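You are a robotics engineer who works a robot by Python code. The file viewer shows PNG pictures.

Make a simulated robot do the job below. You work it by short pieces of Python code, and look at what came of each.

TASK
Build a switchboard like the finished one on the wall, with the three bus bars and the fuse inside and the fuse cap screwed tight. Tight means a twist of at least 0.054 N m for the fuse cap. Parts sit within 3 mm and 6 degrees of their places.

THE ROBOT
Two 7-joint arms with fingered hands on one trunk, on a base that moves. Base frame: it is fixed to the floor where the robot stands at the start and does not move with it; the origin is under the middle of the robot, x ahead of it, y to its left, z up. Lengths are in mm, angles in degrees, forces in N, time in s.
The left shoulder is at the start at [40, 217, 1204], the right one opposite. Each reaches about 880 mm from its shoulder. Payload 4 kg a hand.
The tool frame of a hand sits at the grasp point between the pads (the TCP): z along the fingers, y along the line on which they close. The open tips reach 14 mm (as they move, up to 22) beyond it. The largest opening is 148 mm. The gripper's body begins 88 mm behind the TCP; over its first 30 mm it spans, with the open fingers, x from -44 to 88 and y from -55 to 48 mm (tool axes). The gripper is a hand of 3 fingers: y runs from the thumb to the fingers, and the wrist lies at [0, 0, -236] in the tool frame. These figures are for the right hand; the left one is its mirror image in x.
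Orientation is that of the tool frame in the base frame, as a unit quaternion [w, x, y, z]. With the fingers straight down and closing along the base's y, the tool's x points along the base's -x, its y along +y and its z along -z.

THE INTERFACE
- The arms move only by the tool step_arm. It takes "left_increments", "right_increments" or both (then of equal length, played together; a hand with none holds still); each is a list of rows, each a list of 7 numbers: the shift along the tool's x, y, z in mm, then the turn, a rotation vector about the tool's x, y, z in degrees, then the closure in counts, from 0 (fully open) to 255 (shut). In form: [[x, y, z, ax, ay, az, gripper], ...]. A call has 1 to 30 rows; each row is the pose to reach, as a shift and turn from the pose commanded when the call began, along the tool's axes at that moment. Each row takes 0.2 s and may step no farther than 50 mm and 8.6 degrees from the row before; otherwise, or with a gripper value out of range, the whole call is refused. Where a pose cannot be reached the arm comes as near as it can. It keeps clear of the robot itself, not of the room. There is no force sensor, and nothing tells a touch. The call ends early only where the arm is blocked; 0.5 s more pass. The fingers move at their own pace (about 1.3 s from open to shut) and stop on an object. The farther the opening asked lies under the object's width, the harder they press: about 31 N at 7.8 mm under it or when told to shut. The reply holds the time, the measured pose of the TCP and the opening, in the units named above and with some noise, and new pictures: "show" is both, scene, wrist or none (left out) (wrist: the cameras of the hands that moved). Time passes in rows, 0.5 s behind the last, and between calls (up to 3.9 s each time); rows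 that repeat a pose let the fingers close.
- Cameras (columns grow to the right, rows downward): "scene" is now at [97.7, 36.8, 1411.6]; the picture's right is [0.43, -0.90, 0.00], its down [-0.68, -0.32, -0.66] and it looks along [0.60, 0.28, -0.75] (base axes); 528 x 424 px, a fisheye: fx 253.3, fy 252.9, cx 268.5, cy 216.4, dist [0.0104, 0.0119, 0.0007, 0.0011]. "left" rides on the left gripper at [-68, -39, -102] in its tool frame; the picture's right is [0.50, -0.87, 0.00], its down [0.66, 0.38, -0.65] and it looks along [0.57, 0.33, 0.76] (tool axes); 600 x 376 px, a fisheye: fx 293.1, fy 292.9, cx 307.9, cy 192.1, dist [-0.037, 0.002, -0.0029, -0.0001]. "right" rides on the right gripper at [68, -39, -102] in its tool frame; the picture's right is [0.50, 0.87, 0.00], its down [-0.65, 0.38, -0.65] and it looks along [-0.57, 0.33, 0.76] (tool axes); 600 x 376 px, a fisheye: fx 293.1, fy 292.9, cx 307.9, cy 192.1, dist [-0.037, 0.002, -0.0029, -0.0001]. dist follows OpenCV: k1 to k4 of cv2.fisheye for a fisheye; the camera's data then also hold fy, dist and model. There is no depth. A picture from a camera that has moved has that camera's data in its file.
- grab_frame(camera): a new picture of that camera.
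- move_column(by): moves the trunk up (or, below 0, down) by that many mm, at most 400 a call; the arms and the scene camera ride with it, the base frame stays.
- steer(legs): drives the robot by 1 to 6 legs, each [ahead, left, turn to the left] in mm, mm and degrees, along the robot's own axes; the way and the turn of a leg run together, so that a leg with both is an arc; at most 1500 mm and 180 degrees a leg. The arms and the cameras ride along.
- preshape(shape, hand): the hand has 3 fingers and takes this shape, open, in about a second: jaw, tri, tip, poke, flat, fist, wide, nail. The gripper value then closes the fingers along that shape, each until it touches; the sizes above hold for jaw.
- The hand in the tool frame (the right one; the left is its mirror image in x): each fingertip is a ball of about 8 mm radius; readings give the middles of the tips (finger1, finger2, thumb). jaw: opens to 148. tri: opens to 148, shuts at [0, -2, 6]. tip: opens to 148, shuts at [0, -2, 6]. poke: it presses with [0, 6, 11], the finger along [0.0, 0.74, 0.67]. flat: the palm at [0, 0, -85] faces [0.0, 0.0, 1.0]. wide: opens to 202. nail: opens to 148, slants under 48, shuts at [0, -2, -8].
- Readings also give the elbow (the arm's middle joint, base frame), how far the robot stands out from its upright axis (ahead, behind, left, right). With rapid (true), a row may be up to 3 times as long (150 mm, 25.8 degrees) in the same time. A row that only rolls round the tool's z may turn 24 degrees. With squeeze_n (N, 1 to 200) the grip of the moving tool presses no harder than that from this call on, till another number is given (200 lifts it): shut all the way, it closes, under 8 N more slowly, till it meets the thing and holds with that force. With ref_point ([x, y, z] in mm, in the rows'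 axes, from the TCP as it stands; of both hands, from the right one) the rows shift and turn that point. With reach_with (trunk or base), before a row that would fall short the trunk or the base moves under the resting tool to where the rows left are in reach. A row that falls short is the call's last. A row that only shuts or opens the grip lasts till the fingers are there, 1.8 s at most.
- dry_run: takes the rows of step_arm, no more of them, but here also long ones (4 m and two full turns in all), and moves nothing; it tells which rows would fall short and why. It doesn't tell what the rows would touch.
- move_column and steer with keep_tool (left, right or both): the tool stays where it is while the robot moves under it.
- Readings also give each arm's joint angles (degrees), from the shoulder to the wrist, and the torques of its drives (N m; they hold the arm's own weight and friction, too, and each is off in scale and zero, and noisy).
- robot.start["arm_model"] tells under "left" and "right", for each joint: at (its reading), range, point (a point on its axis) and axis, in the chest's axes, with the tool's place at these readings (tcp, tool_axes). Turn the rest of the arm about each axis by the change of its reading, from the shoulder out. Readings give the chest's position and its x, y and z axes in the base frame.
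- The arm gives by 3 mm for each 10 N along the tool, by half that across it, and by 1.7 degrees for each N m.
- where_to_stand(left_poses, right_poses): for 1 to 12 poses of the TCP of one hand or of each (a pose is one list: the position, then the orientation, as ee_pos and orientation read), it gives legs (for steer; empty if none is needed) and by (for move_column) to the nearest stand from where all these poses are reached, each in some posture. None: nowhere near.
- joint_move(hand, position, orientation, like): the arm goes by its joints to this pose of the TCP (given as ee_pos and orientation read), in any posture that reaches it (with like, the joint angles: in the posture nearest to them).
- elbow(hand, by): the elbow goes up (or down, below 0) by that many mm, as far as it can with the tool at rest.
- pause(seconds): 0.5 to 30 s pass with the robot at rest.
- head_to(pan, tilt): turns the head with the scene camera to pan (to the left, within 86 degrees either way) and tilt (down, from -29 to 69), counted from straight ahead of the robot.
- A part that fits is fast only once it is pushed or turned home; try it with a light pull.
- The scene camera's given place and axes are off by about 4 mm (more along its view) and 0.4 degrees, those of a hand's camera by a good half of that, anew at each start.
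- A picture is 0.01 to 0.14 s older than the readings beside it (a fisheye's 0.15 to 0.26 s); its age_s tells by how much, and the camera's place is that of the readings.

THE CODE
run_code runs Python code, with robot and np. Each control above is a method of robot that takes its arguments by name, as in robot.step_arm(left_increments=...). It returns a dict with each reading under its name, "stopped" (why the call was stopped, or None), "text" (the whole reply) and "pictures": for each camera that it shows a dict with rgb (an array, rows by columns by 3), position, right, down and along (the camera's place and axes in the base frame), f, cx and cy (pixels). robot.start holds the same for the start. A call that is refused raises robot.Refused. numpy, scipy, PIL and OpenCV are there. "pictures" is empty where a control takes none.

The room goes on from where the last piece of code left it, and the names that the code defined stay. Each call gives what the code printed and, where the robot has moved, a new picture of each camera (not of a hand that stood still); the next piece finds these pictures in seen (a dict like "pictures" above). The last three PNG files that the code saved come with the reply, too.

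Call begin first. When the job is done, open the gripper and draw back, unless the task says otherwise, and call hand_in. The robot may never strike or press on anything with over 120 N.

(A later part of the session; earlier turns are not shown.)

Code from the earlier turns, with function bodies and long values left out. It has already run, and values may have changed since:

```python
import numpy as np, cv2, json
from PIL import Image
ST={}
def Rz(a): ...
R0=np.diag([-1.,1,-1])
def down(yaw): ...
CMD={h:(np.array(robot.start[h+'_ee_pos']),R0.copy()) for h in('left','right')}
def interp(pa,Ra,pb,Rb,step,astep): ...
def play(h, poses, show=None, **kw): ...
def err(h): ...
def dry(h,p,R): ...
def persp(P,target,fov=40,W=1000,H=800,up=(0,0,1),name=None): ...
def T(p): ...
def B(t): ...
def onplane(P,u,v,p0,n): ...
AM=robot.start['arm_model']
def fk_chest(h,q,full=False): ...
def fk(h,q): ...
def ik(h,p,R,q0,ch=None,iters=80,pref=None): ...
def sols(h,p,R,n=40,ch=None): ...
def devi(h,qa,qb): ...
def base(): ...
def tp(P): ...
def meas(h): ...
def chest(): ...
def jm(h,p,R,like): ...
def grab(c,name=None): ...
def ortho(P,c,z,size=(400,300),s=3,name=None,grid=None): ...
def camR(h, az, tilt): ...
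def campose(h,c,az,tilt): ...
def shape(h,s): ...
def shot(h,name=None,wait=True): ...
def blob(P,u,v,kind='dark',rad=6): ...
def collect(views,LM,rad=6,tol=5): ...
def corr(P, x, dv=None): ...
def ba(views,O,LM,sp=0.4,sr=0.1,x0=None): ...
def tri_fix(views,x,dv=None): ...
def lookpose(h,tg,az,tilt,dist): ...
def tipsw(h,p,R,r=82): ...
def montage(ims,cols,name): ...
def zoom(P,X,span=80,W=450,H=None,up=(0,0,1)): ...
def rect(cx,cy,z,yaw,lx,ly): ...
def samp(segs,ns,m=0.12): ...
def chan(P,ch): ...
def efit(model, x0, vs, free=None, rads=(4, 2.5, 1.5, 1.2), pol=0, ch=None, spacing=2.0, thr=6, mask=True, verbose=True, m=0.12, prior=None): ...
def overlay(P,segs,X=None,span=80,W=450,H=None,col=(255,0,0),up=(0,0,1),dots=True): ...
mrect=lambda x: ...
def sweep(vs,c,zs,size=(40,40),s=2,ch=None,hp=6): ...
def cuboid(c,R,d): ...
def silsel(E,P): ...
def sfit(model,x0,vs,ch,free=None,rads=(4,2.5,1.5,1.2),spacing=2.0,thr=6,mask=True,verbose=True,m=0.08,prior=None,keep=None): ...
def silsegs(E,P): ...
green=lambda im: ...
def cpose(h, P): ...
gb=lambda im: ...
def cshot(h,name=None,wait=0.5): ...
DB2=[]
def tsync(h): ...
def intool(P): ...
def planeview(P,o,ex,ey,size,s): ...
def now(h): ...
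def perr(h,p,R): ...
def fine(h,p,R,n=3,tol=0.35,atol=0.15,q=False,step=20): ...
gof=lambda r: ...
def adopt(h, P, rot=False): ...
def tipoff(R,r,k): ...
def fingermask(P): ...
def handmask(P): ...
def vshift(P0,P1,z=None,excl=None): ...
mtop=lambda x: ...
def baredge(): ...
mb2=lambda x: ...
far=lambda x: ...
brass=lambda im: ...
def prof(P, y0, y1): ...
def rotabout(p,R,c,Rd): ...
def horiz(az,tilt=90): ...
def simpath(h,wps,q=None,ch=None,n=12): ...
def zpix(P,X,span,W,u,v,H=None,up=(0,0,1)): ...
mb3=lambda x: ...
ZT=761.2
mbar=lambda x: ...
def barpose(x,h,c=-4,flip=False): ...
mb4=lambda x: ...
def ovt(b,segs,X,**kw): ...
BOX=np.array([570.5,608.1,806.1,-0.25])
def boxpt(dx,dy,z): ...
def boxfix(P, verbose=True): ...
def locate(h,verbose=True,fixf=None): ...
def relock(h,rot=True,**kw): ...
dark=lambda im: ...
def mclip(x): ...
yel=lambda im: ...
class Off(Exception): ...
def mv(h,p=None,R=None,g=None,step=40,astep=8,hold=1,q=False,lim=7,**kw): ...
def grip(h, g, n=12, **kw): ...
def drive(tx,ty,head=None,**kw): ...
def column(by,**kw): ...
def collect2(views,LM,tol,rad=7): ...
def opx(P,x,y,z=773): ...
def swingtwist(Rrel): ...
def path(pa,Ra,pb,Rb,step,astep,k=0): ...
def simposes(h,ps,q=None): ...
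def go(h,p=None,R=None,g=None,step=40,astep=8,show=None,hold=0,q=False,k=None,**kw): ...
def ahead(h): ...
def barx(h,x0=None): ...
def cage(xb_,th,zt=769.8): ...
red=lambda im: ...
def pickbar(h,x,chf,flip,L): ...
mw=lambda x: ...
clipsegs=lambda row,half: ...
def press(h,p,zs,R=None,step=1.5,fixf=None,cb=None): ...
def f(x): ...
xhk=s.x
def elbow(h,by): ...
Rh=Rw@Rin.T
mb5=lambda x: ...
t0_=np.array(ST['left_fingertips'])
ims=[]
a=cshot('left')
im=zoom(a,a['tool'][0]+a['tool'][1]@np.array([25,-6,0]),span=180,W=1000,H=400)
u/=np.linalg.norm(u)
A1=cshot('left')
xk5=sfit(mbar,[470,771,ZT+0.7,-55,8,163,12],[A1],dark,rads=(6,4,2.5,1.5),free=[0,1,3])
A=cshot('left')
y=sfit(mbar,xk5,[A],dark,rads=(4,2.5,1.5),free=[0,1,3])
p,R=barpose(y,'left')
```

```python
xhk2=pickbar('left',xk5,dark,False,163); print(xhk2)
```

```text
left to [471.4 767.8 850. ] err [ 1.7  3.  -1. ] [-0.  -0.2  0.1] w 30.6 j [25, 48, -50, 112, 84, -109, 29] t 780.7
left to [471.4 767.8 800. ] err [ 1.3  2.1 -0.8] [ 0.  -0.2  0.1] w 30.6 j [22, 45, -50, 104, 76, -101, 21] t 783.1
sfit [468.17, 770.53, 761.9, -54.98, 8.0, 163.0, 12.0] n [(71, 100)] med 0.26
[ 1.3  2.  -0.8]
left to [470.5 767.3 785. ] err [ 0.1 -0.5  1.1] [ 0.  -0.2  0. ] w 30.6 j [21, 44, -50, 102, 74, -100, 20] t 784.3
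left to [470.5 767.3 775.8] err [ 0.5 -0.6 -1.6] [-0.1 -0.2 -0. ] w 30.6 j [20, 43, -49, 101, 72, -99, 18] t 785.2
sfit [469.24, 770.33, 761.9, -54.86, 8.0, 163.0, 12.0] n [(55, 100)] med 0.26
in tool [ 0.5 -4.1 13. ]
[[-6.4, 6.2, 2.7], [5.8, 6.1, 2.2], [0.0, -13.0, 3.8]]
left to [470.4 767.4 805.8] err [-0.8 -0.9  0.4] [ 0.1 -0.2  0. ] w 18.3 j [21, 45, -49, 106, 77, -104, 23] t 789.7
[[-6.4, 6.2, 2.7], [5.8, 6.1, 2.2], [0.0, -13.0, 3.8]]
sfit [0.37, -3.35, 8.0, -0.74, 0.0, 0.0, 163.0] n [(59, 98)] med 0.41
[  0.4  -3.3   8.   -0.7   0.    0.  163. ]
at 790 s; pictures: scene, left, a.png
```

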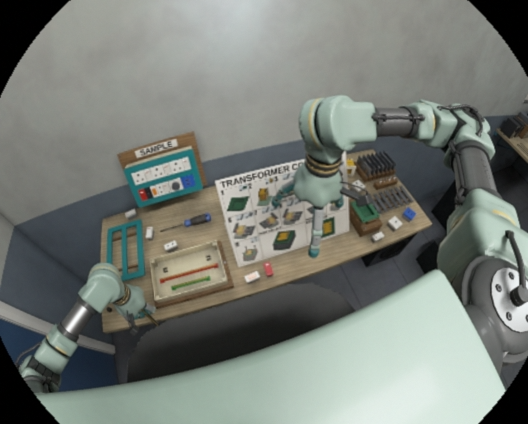

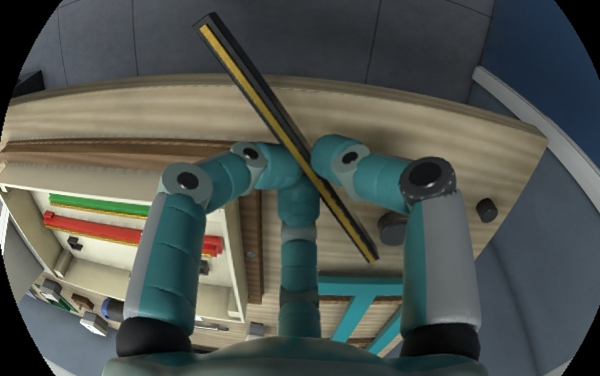

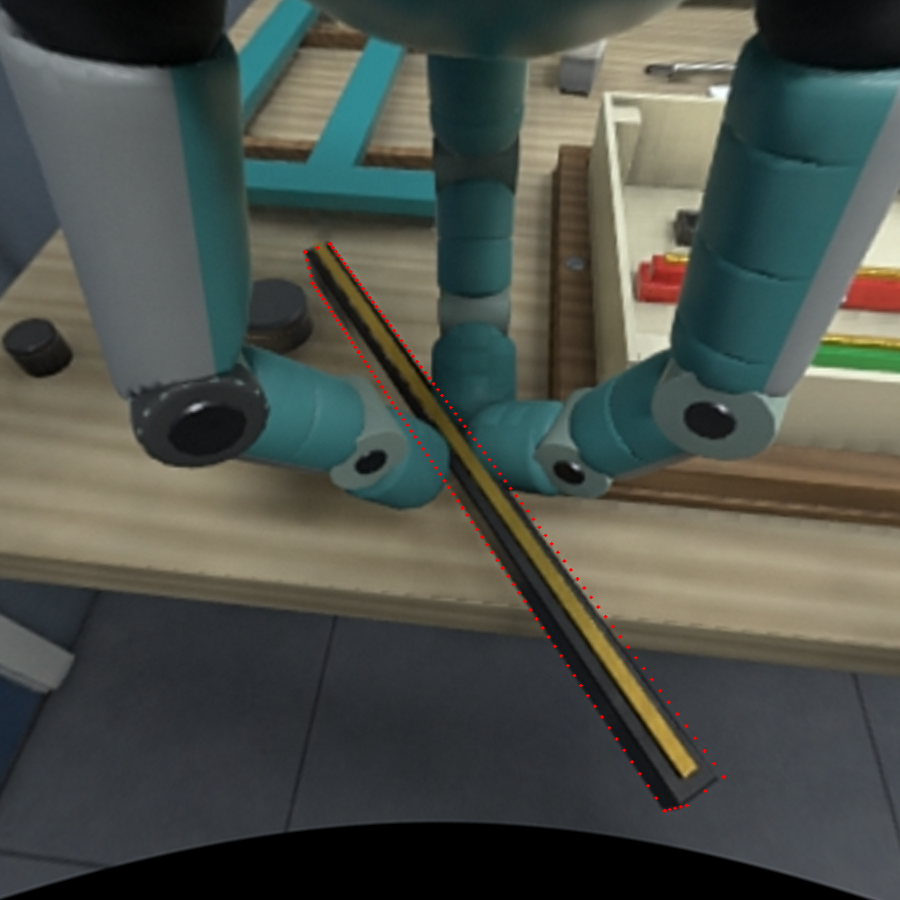

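```python
p,R=CMD['left']; mv('left',[p[0],p[1],860],step=15)
Rk=down(-90+BOX[3]); 
def barpt(R,xh,row): 
    return boxpt(row,0,0)-R@np.array([xh[0],xh[1],0])
pt=barpt(Rk,xhk2,36); print(pt)
mv('left',[pt[0],pt[1],860],Rk,step=25,astep=6)
mv('left',[pt[0],pt[1],825],step=12)
Q=relock('left'); mv('left',[pt[0],pt[1],815],Rk,step=8)
Q,pp,RR=locate('left')
Qt=intool(DB2[-1]); Qt['hm']=handmask(DB2[-1]); print(sfit(mb4,xhk2,[Qt],dark,rads=(4,2.5,1.5),free=[0,1,3]))
Image.fromarray(Q['rgb']).save('a.png')
```

```text
left to [470.4 767.4 860. ] err [-2.   0.1 -0.2] [-0.1 -0.2  0. ] w 17.5 j [26, 49, -51, 114, 86, -111, 32] t 791.4
[609.8 607.6   0. ]
left to [609.8 607.6 860. ] err [-0.4 -1.4  0.7] [ 0.2 -0.3 -0.2] w 17.5 j [44, 18, -55, 82, 84, -119, 87] t 794.1
left to [609.8 607.6 825. ] err [-0.4 -0.6 -0.7] [ 0.2 -0.3 -0. ] w 17.5 j [42, 16, -55, 76, 78, -112, 80] t 795.3
locate: true-cmd [ 1.  -0.5  0.6] [ 0.2 -0.3 -0.1] frame [-1.4 -0.3 -1.3  0. ]
left to [609.8 607.6 815. ] err [0.3 0.2 1. ] [-0.2 -0.  -0.2] w 17.6 j [41, 16, -54, 75, 76, -110, 78] t 797.5
locate: true-cmd [0.6 0.5 0.4] [-0.2  0.  -0. ] frame [-0.4 -0.3  0.4 -0.2]
sfit [0.56, -4.65, 8.0, -0.78, 0.0, 0.0, 163.0] n [(63, 98)] med 0.3
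[  0.6  -4.7   8.   -0.8   0.    0.  163. ]
at 798 s; pictures: scene, left, a.png
```

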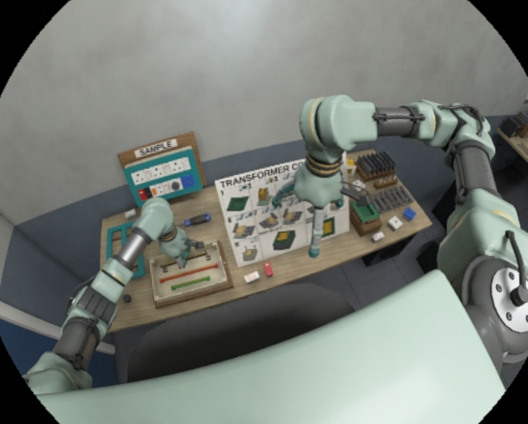

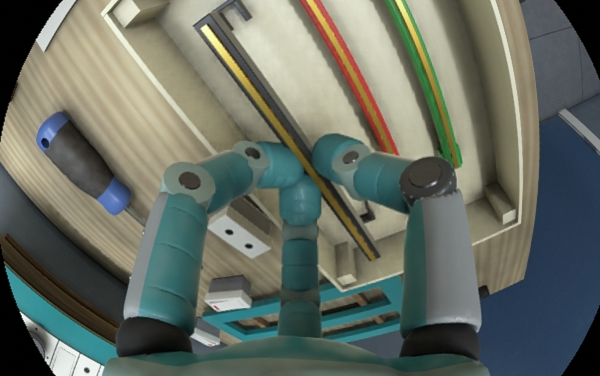

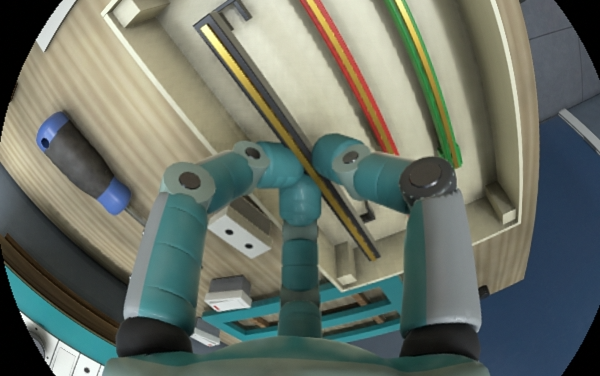

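```python
b=DB2[-1]; print(b['tips'])
x1=np.array([0.56,-4.65,8,-0.78,0,0,163])
ims=[]
for xx in (xhk2,x1):
    for X in ([75,-4,7],[-75,-4,7]):
        ims.append(ovt(b,silsegs(mb4(xx),Qt),X,span=50,W=450))
for dy in (-76,76):
    ims.append(overlay(Q,clipsegs(36,82),boxpt(36,dy,776),50,450))
montage(ims,2,'a.png')
```

```text
[[ -4.8   5.5   2.3]
 [  6.1   5.    2.3]
 [  0.  -13.    3.8]]
at 798 s; pictures: a.png
```

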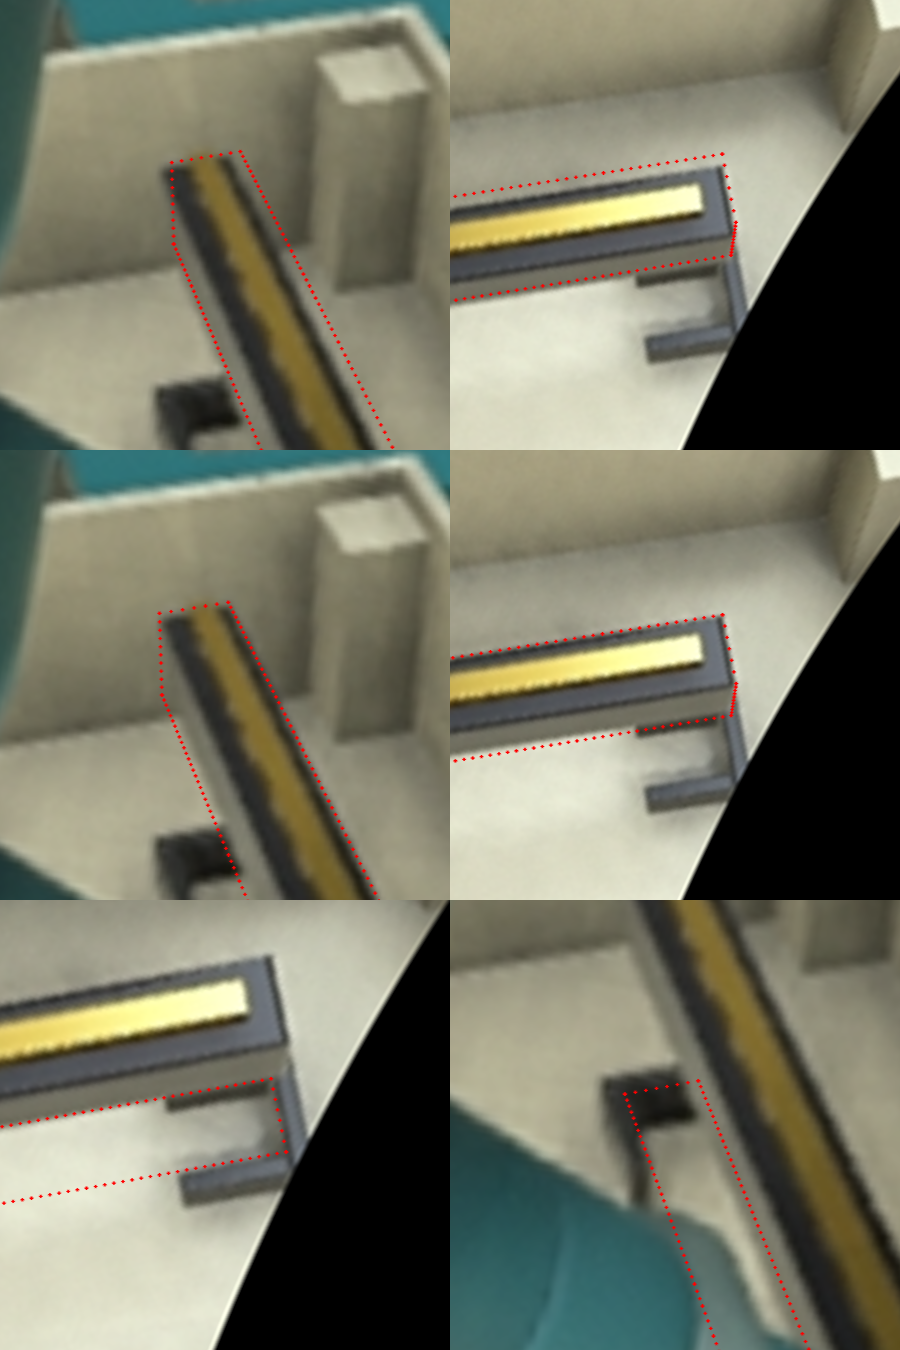

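```python
xh=x1.copy(); Rk=down(-90+BOX[3])@Rz(-xh[3]); pt=barpt(Rk,xh,36); print(pt)
mv('left',[pt[0],pt[1],800],Rk,step=5); mv('left',[pt[0],pt[1],793],step=3)
Q,pp,RR=locate('left')
b=DB2[-1]; Qt=intool(b); Qt['hm']=handmask(b); xh=sfit(mb4,xh,[Qt],dark,rads=(4,2.5,1.5),free=[0,1,3]); print(b['tips'])
Image.fromarray(Q['rgb']).save('b.png')
ims=[overlay(Q,clipsegs(36,82),boxpt(36,dy,776),50,450) for dy in (-76,76)]
montage(ims,2,'a.png')
print('bar centre',pp+RR@np.array([xh[0],xh[1],0]),boxpt(36,0,0))
```

```text
[611.1 607.3   0. ]
left to [611.1 607.3 800. ] err [-1.6 -1.7  0.9] [-0.1 -0.   0.1] w 17.6 j [40, 15, -55, 72, 74, -107, 75] t 799.1
left to [611.1 607.3 793. ] err [-1.7  0.3  1.7] [-0.2  0.1  0.2] w 17.6 j [40, 15, -55, 70, 73, -105, 73] t 800.0
locate: true-cmd [-0.2 -0.3  0.8] [-0.2  0.1  0.2] frame [-1.7  0.5  0.7 -0.1]
sfit [-0.63, -4.63, 8.0, -0.75, 0.0, 0.0, 163.0] n [(68, 98)] med 0.33
[[ -4.8   5.5   2.3]
 [  6.1   5.    2.3]
 [  0.  -13.    3.8]]
bar centre [606.3 606.5 793.8] [606.5 607.9   0. ]
at 800 s; pictures: scene, left, b.png, a.png
```

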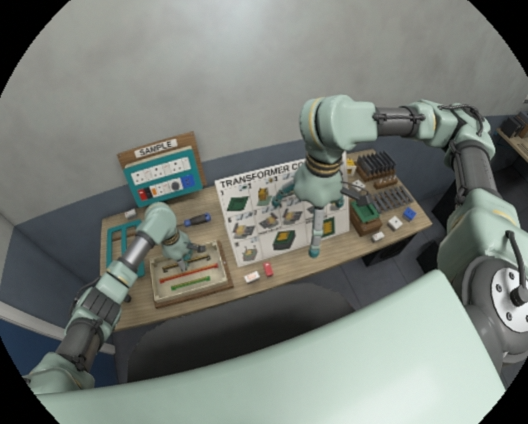

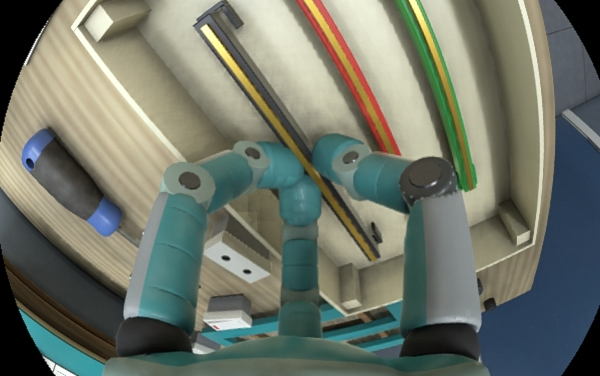

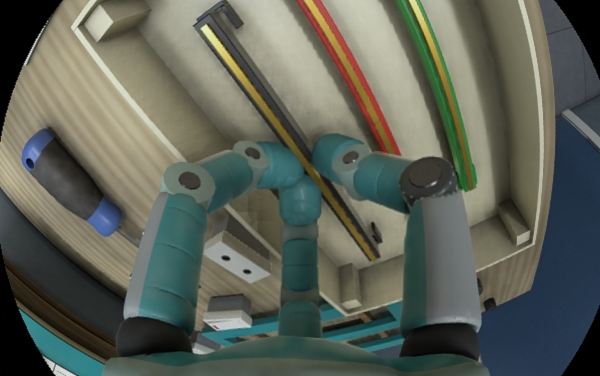

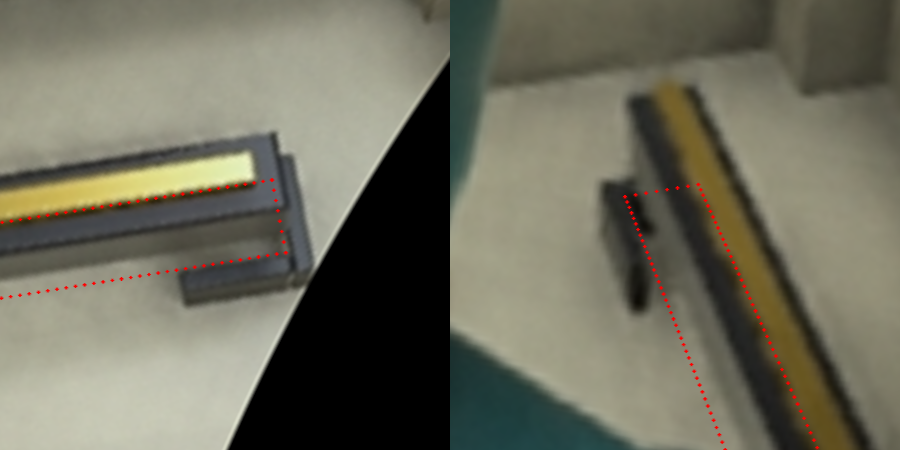

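```python
pt=np.array([611.2,607.8,0])
out=press('left',pt,[789,786,783,780,777.5,783,785.5,787,783.5])
ims=[overlay(out[i][0],clipsegs(36,82),boxpt(36,dy,776),50,450) for i in (1,4,7) for dy in (-76,76)]
montage(ims,2,'a.png')
```

```text
789 true [611.3 607.2 788.8] dz -0.2 [[-5.8, 3.5, 1.4], [6.2, 4.2, 2.4], [0.0, -13.0, 3.8]]
786 true [611.  607.  786.4] dz 0.4 [[-5.8, 3.5, 1.4], [6.2, 4.2, 2.4], [0.0, -13.0, 3.8]]
783 true [610.9 607.4 784.6] dz 1.6 [[-5.8, 3.5, 1.4], [6.2, 4.2, 2.4], [0.0, -13.0, 3.8]]
780 true [611.3 607.4 784. ] dz 4.0 [[-5.8, 3.5, 1.4], [6.2, 4.2, 2.4], [0.0, -13.0, 3.8]]
777.5 true [611.5 607.1 783.3] dz 5.8 [[-4.7, 3.9, 2.0], [6.2, 4.2, 2.4], [0.0, -13.0, 3.8]]
783 true [611.6 606.7 783.9] dz 0.9 [[-5.9, 3.7, 1.7], [6.2, 4.2, 2.4], [0.0, -13.0, 3.8]]
785.5 true [611.1 607.  784.6] dz -0.9 [[-6.0, 4.9, 2.6], [6.8, 5.6, 2.6], [0.0, -13.0, 3.8]]
787 true [610.6 608.1 785. ] dz -2.0 [[-6.0, 4.9, 2.6], [6.8, 5.6, 2.6], [0.0, -13.0, 3.8]]
783.5 true [611.4 607.1 784.2] dz 0.7 [[-4.6, 3.9, 2.0], [7.3, 4.3, 2.3], [0.0, -13.0, 3.8]]
at 813 s; pictures: scene, left, a.png
```

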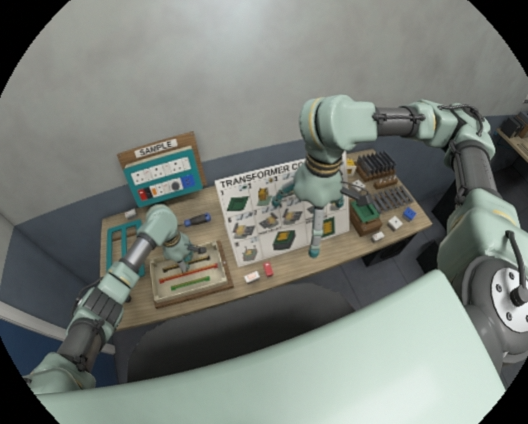

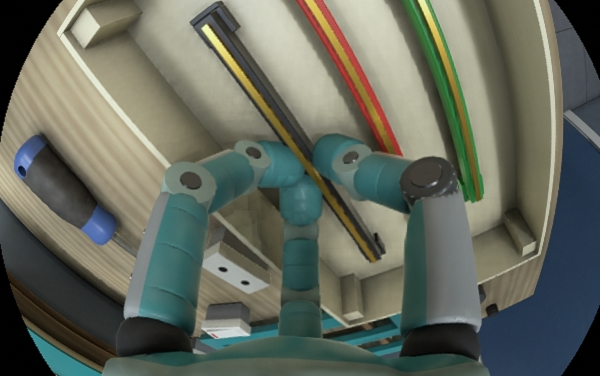

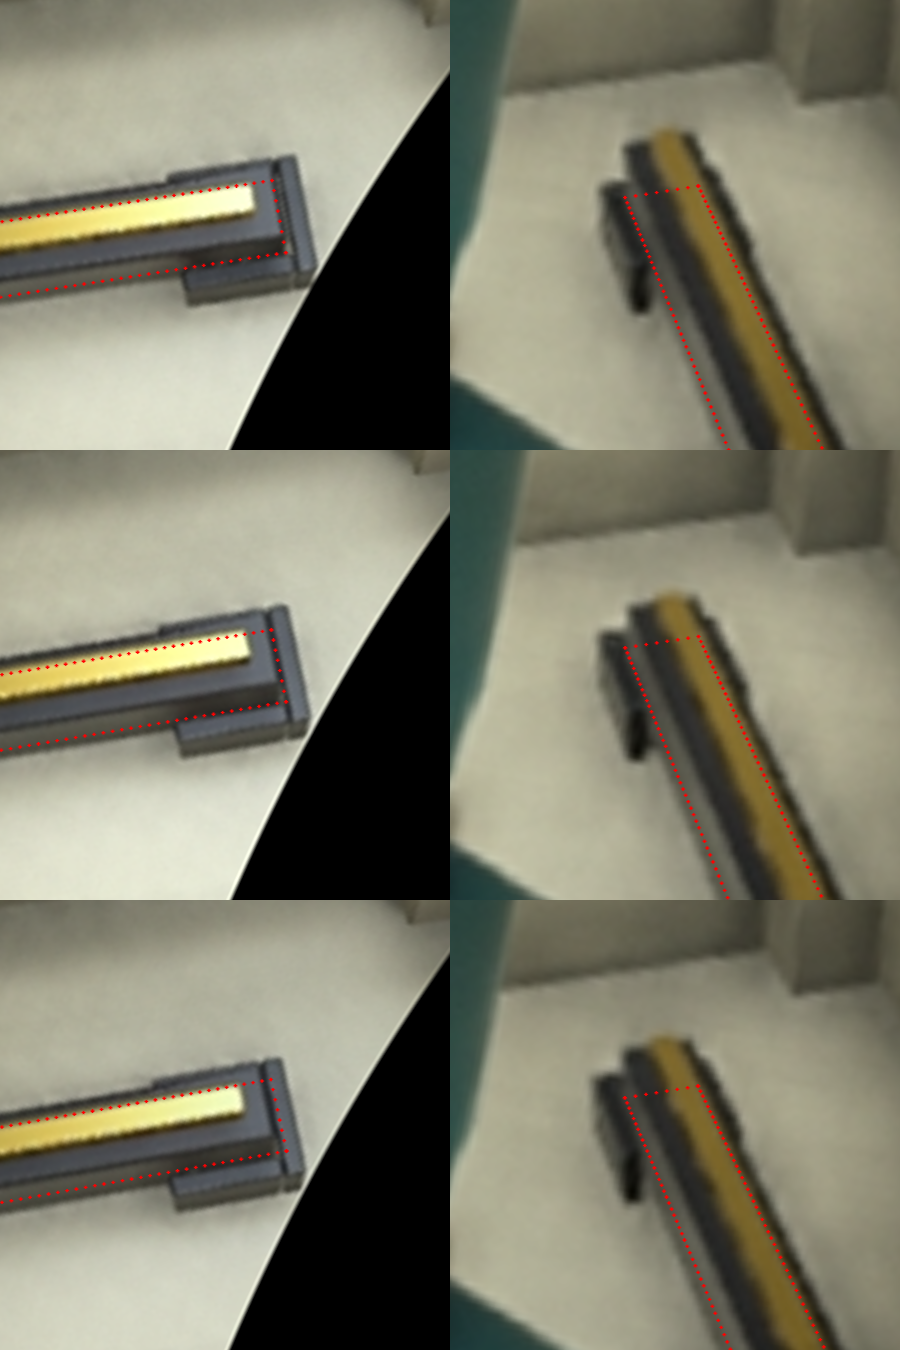

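```python
print(grip('left',gof(19),squeeze_n=8))
p,R=CMD['left']; mv('left',[p[0],p[1],800],step=4); mv('left',[p[0],p[1],880],step=20)
mv('left',[575,640,900],g=gof(60),step=20); grip('left',gof(70))
Q,pp,RR=locate('left')
Image.fromarray(ortho(Q,(570,608),782.9,(270,180),4)).save('a.png')
```

```text
[[ -7.6   5.6   1.5]
 [  9.4   6.    2.1]
 [ -0.3 -15.4   3.6]]
left to [611.2 607.8 800. ] err [-0.7  0.7 -1.4] [-0.1 -0.1  0.3] w 19.1 j [40, 15, -54, 72, 74, -106, 74] t 816.7
left to [611.2 607.8 880. ] err [-1.   0.6 -0.2] [-0.1 -0.   0.2] w 22.1 j [45, 19, -55, 84, 88, -122, 89] t 818.3
left to [575. 640. 900.] err [-2.3  1.1  0.5] [-0.3 -0.   0.2] w 102.1 j [44, 27, -56, 97, 96, -126, 97] t 819.5
locate: true-cmd [-2.2  2.8 -7.6] [-0.3 -0.   0.2] frame [ 0.  -2.   8.2  0.1]
at 822 s; pictures: scene, left, a.png
```

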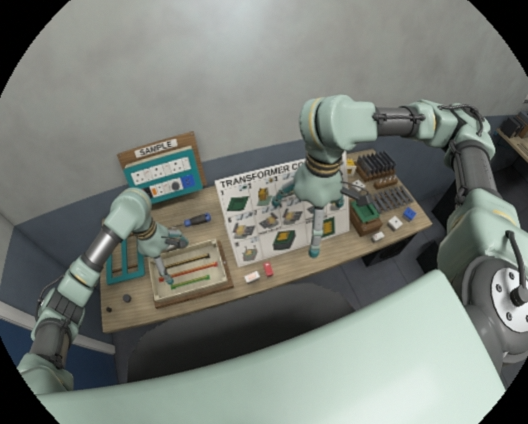

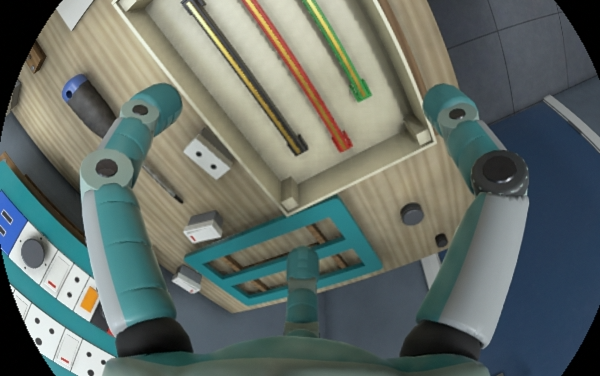

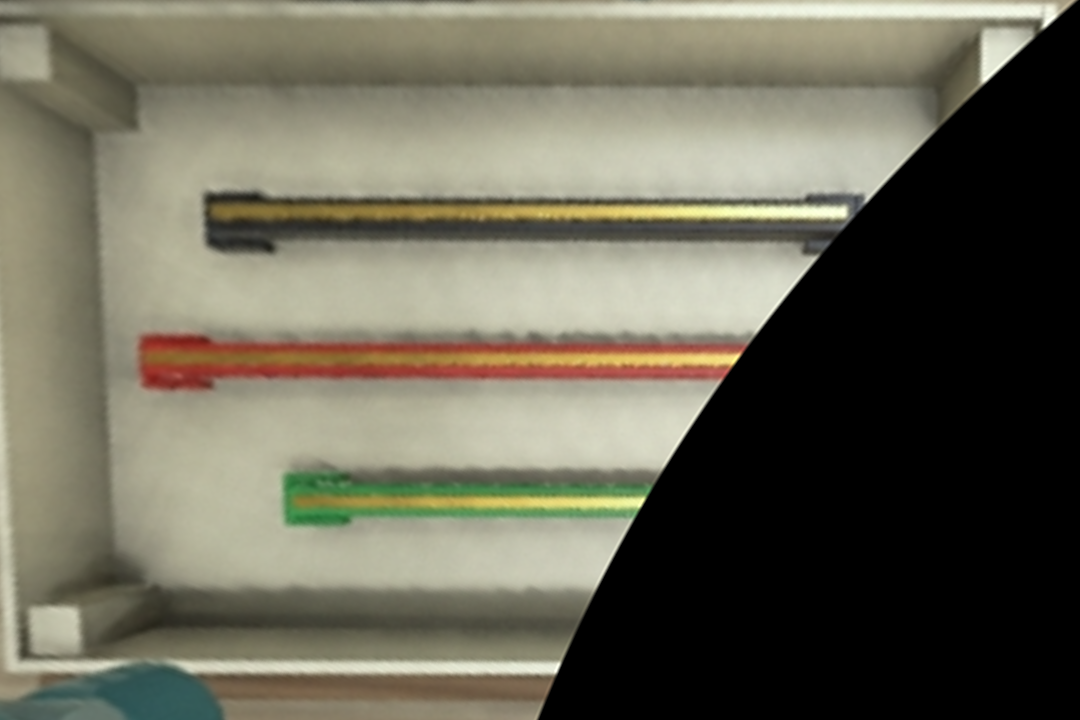

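```python
print(base(),ST.keys())
```

```text
(np.float64(102.79017202679687), np.float64(487.013829921391), 9.8) dict_keys(['stopped', 'text', 'time', 'left_ee_pos', 'left_orientation', 'left_grip_width', 'left_shape', 'left_fingertips', 'left_joint angles', 'left_joint torques', 'left_elbow', 'right_ee_pos', 'right_orientation', 'right_grip_width', 'right_shape', 'right_fingertips', 'right_joint angles', 'right_joint torques', 'right_elbow', 'trunk travel left (down, up)', 'robot x, y, heading', 'stands out', 'chest position', 'chest axes', 'head pan, tilt', "left joints allow a turn about the tool's z of", 'taken', 'left hand out of reach, approached as far as the arm can', "right joints allow a turn about the tool's z of", 'stopped in row 5 (left hand)', 'right hand out of reach, approached as far as the arm can'])
at 822 s; pictures: none, as the robot has not moved
```

```python
print(simpath('left',[((520,700,1000),down(-120)),((420,760,1130),down(-150))]))
mv('left',[520,700,1000],down(-120),g=200); mv('left',[420,760,1130],down(-150))
print(CMD['right'][0], np.degrees(np.arctan2(*(CMD['right'][1]@R0.T)[[1,0],0])))
drive(200,157)
print(CMD['left'][0],CMD['right'][0],ST['stands out'])
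```

```text
[(0, [52, 42, -57, 118, 118, -135, 85], [377.0, 930.0, 1168.0]), (0, [68, 61, -55, 140, 149, -139, 70], [333.0, 1010.0, 1276.0])]
left to [ 520.  700. 1000.] err [-2.1 -0.7  1.6] [ 0.1  0.2 -0. ] w 38.5 j [53, 42, -58, 119, 119, -135, 86] t 823.2
left to [ 420.  760. 1130.] err [-1.3  0.2 -0.6] [0.2 0.1 0.4] w 30.6 j [72, 62, -60, 142, 146, -134, 68] t 825.7
[ 456.   277.9 1090.1] 9.96273472609486
base [198.6 154.5   9.8] None t 828.8
[ 514.6  427.7 1128.5] [ 553.9  -56.  1092.3] [428.0, 276.0, 597.0, 551.0]
at 829 s; pictures: scene, right, left
```

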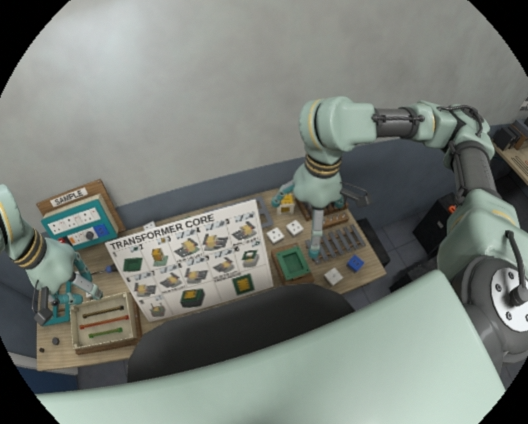

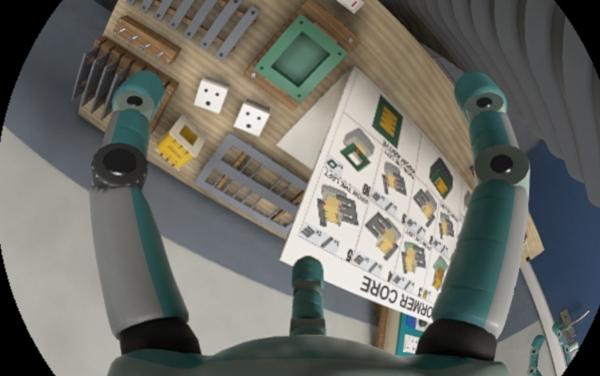

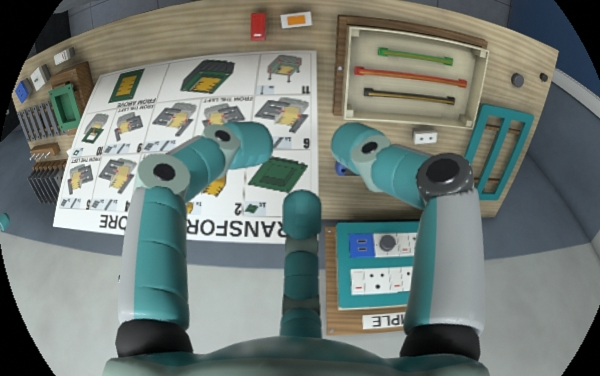

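```python
column(-90)
for o in simpath('right',[((700,-90,950),down(30)),((800,-40,900),down(60)),((815,50,880),down(60)),((828,55,790),down(60)),((828,55,790),down(90))]): print(o)
print(AM['right']['range'])
```

```text
column None [-415.0, 90.0] [ 203.9  155.2 1248.4]
(0, [74, 45, -78, 100, 116, -113, -29], [513.0, -298.0, 1179.0])
(0, [69, 25, -70, 67, 105, -112, -75], [565.0, -191.0, 1137.0])
(0, [70, 12, -72, 54, 100, -109, -75], [584.0, -107.0, 1131.0])
(0, [65, 0, -71, 27, 89, -91, -97], [576.0, -36.0, 1106.0])
(0, [65, 1, -71, 27, 89, -91, -127], [576.0, -37.0, 1106.0])
[[-66.0, 170.0], [-23.0, 147.0], [-147.0, 147.0], [2.0, 144.0], [-164.0, 164.0], [-164.0, 164.0], [-172.0, 172.0]]
at 831 s; pictures: scene, right, left
```

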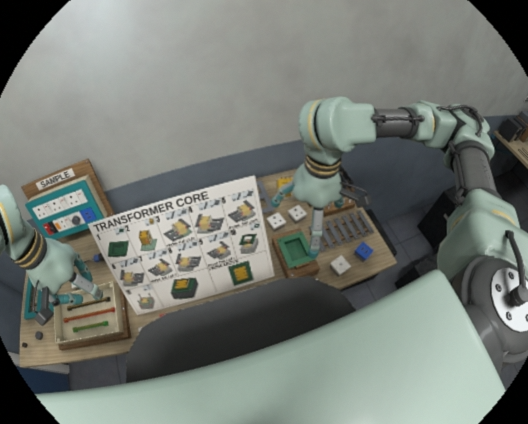

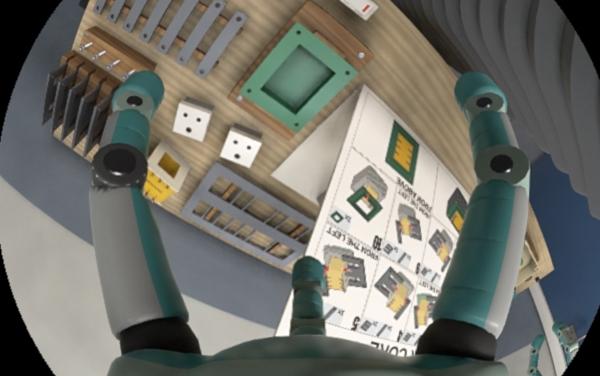

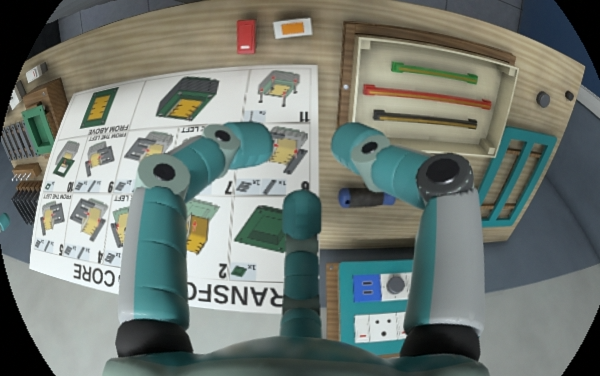

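```python
g1=cshot('right','g1'); Image.fromarray(g1['rgb']).resize((1200,752),Image.BICUBIC).save('a.png')
Image.fromarray(zoom(g1,[685,30,1020],200,600)).save('b.png')
CARDP=np.array([[535+150*t,y,762+258*t] for t in np.linspace(0,1,27) for y in np.linspace(30,445,42)])
def segd(a,b,X):
    d=b-a; t=np.clip((X-a)@d/(d@d),0,1); return np.linalg.norm(X-a-t[:,None]*d,axis=1).min()
def armclear(h,q,ch=None):
    c,Rc=chest() if ch is None else ch
    P,Rr,pts,axs=fk_chest(h,q,True); W=c+pts@Rc.T; tcp=c+Rc@P; z=(Rc@Rr)[:,2]
    return [round(segd(a,b,CARDP)) for a,b in((W[1],W[3]),(W[3],W[5]),(tcp-236*z,tcp-88*z))]
c0,Rc0=chest()
P,Rr,pts,axs=fk_chest('right',ST['right_joint angles'],True); print(c0+pts@Rc0.T, c0+Rc0@P)
for bx,by,cz in [(199,155,1248),(225,155,1248),(225,100,1200),(225,60,1160),(225,100,1160),(225,100,1120)]:
    ch=(np.array([bx+5,by,cz]),Rc0)
    q,e,el=ik('right',[828,55,785],down(90),[69,25,-70,67,105,-112,-105],ch); print(bx,by,cz,round(e),q.round(),el.round(),armclear('right',q,ch))
```

```text
[[ 240.     6.4 1249.1]
 [ 240.4  -63.8 1248.9]
 [ 307.8 -150.  1244.7]
 [ 488.9 -332.7 1234.8]
 [ 528.5 -247.6 1236.1]
 [ 549.2  -60.  1241. ]
 [ 549.5  -59.7 1186. ]] [ 550.6  -58.8 1005.3]
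199 155 1248 0 [  65.   -1.  -68.   24.   87.  -90. -129.] [ 575.  -30. 1104.] [151, 49, 143]
225 155 1248 0 [  61.    8.  -70.   45.   88.  -97. -115.] [ 592.  -82. 1082.] [158, 59, 143]
225 100 1200 0 [  66.    3.  -72.   47.   93. -102. -107.] [ 604. -108. 1060.] [165, 67, 143]
225 60 1160 0 [  70.   -1.  -73.   45.   98. -106. -102.] [ 612. -120. 1045.] [168, 71, 143]
225 100 1160 0 [  69.    5.  -73.   53.   99. -108. -101.] [ 612. -121. 1039.] [168, 72, 143]
225 100 1120 0 [  73.    7.  -73.   56.  105. -113.  -96.] [ 619. -130. 1021.] [170, 76, 143]
at 831 s; pictures: scene, a.png, b.png
```

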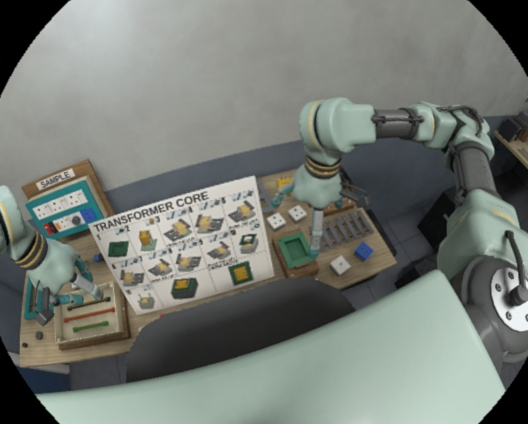

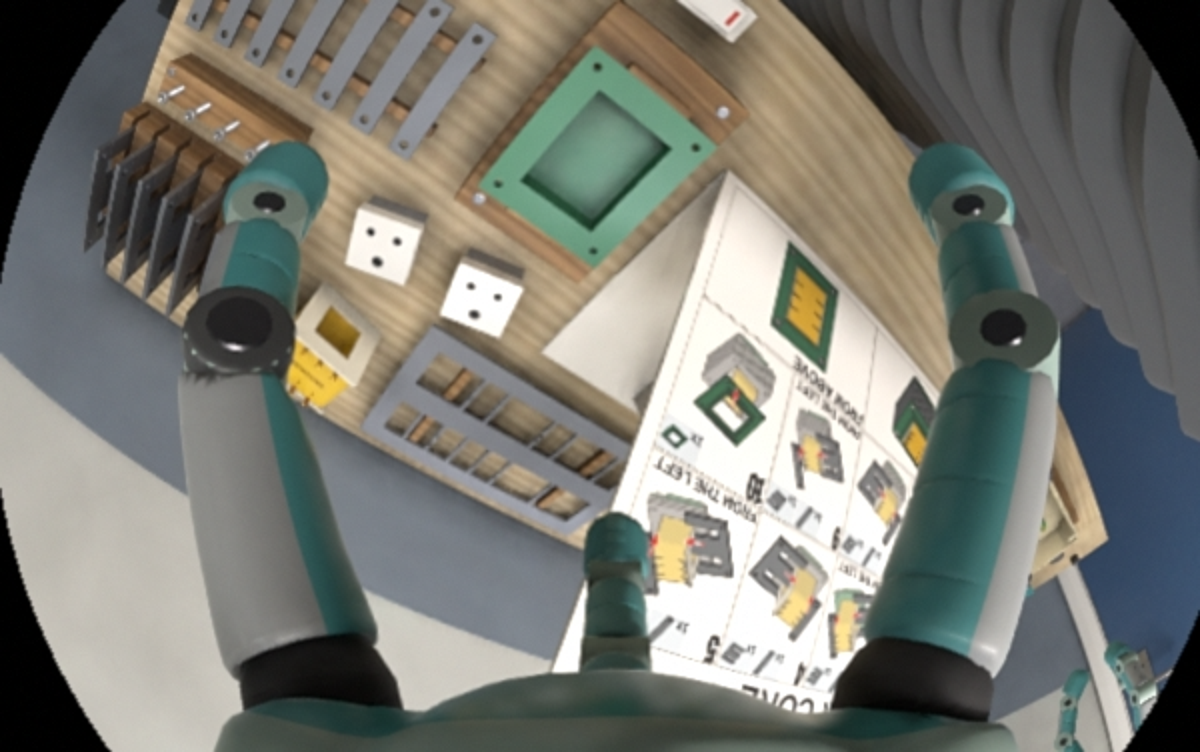

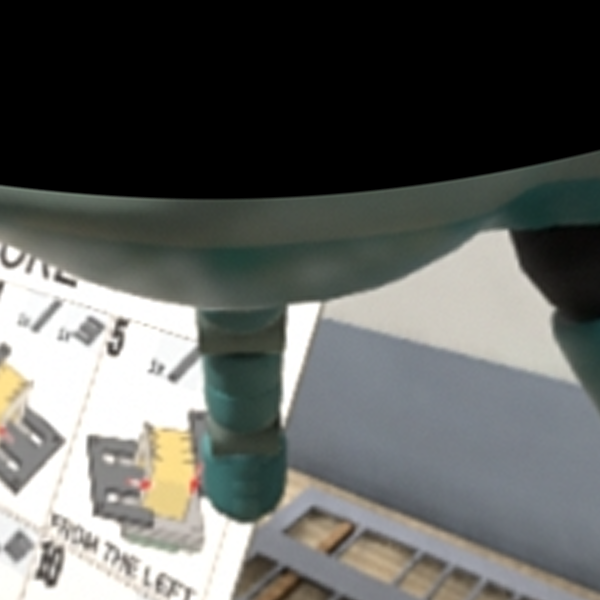

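```python
mv('left',[500,450,1120])
drive(222,95); mv('right',[600,-130,1040],g=gof(60)); column(-80)
print(CMD['left'][0],CMD['right'][0])
wps=[((720,-120,940),down(30)),((810,-70,900),down(60)),((820,20,860),down(60))]
for o in simpath('right',wps): print(o,armclear('right',o[1]))
for p,R in wps[:2]: mv('right',p,R,step=25); print(armclear('right',ST['right_joint angles']),ST['stands out'])
g2=cshot('right','g2'); Image.fromarray(ortho(g2,(828,55),775,(280,200),4,grid=20)).save('a.png')
```

```text
left to [ 500.  450. 1120.] err [2.2 1.6 0.6] [-0.   0.1  0. ] w 30.6 j [99, 68, -72, 139, 160, -131, 62] t 832.4
base [223.8  98.2   9.9] None t 834.1
right to [ 600. -130. 1040.] err [ 0.8 -0.7 -2. ] [ 0.1 -0.  -0. ] w 104.0 j [91, 54, -85, 130, 132, -115, 15] t 836.0
column None [-336.0, 170.0] [ 225.3   97.9 1163.5]
[ 524.6  393.3 1038.9] [ 599.6 -132.3  957.9]
(0, [84, 42, -78, 101, 129, -122, -19], [554.0, -341.0, 1137.0]) [397, 225, 158]
(0, [76, 25, -68, 74, 118, -126, -60], [598.0, -246.0, 1090.0]) [300, 196, 163]
(0, [73, 12, -69, 64, 109, -121, -61], [613.0, -165.0, 1069.0]) [216, 118, 134]
right to [ 720. -120.  940.] err [ 0.2 -1.7 -2.7] [-0.1  0.2  0.2] w 104.0 j [84, 43, -79, 103, 128, -120, -19] t 839.3
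[401, 221, 156] [554.0, 276.0, 610.0, 515.0]
right to [810. -70. 900.] err [-1.2  0.7  1.4] [-0.1  0.2  0.1] w 104.0 j [76, 26, -69, 76, 118, -126, -58] t 841.1
[305, 192, 157] [663.0, 276.0, 611.0, 428.0]
at 842 s; pictures: scene, right, left, a.png
```

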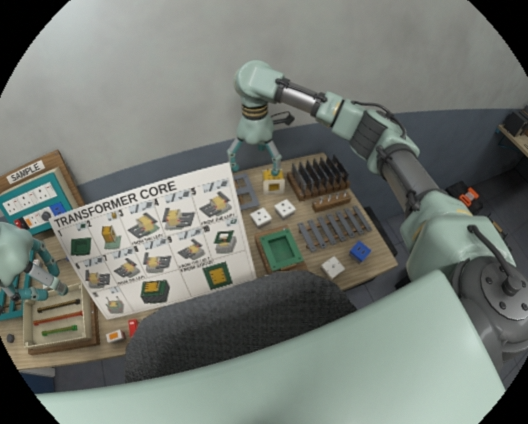

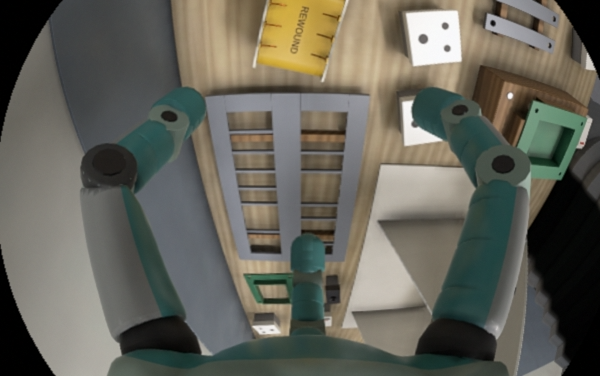

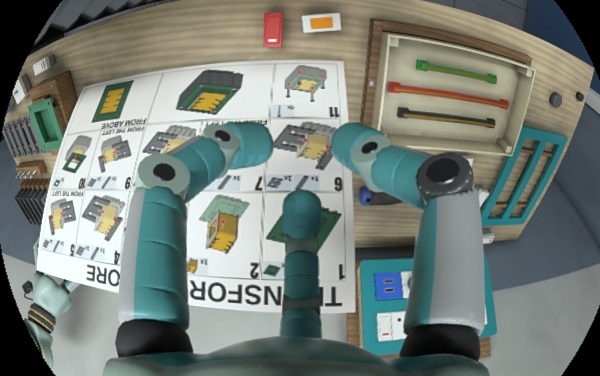

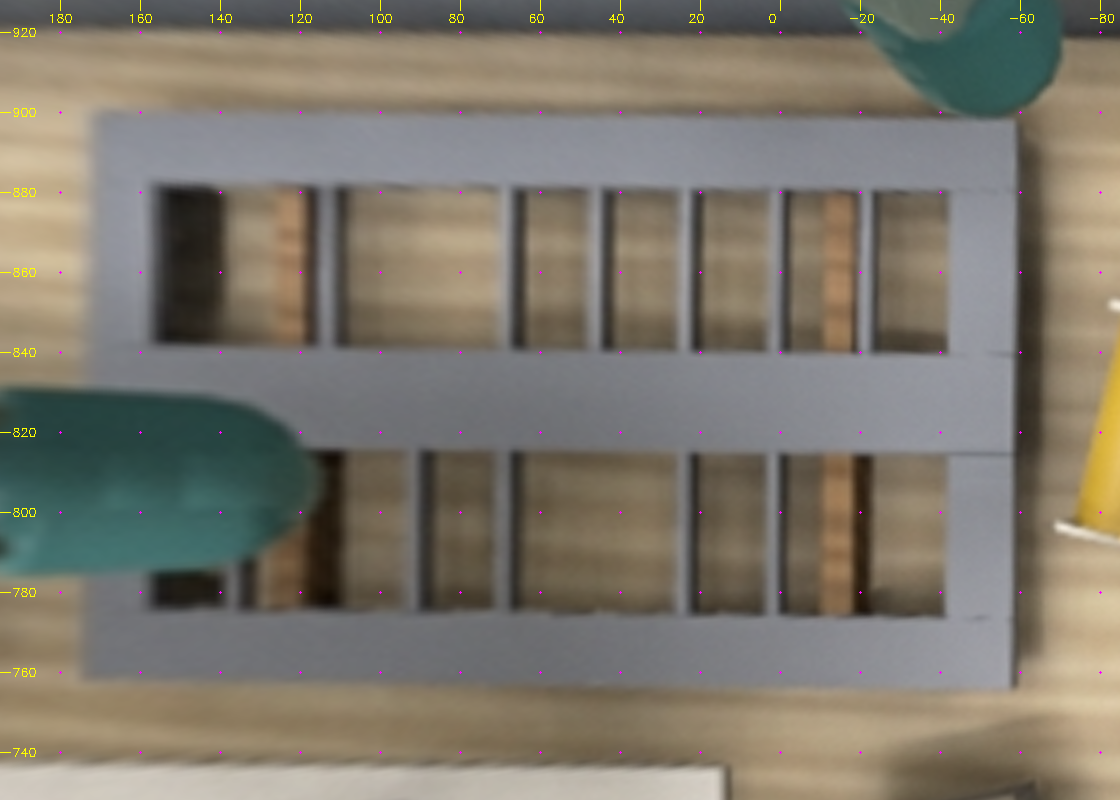

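```python
mv('right',[822,10,860],down(60),step=20); print(armclear('right',ST['right_joint angles']),ST['stands out'])
g3=cshot('right','g3')
mv('right',[822,45,850],camR('right',90,15),step=15); print(armclear('right',ST['right_joint angles']),ST['stands out'])
g4=cshot('right','g4')
Image.fromarray(ortho(g3,(828,55),775,(280,200),4,grid=20)).save('a.png')
Image.fromarray(ortho(g4,(828,55),775,(280,200),4,grid=20)).save('b.png')
```

```text
right to [822.  10. 860.] err [0.1 3.  0.7] [-0.1  0.1  0.2] w 104.0 j [73, 14, -70, 66, 110, -121, -61] t 843.4
[227, 126, 134] [676.0, 276.0, 611.0, 353.0]
right to [822.  45. 850.] err [0.3 1.2 1.5] [-0.2 -0.1 -0. ] w 104.0 j [76, 1, -78, 53, 108, -128, -54] t 845.2
[155, 76, 132] [676.0, 276.0, 611.0, 276.0]
at 846 s; pictures: scene, right, a.png, b.png
```

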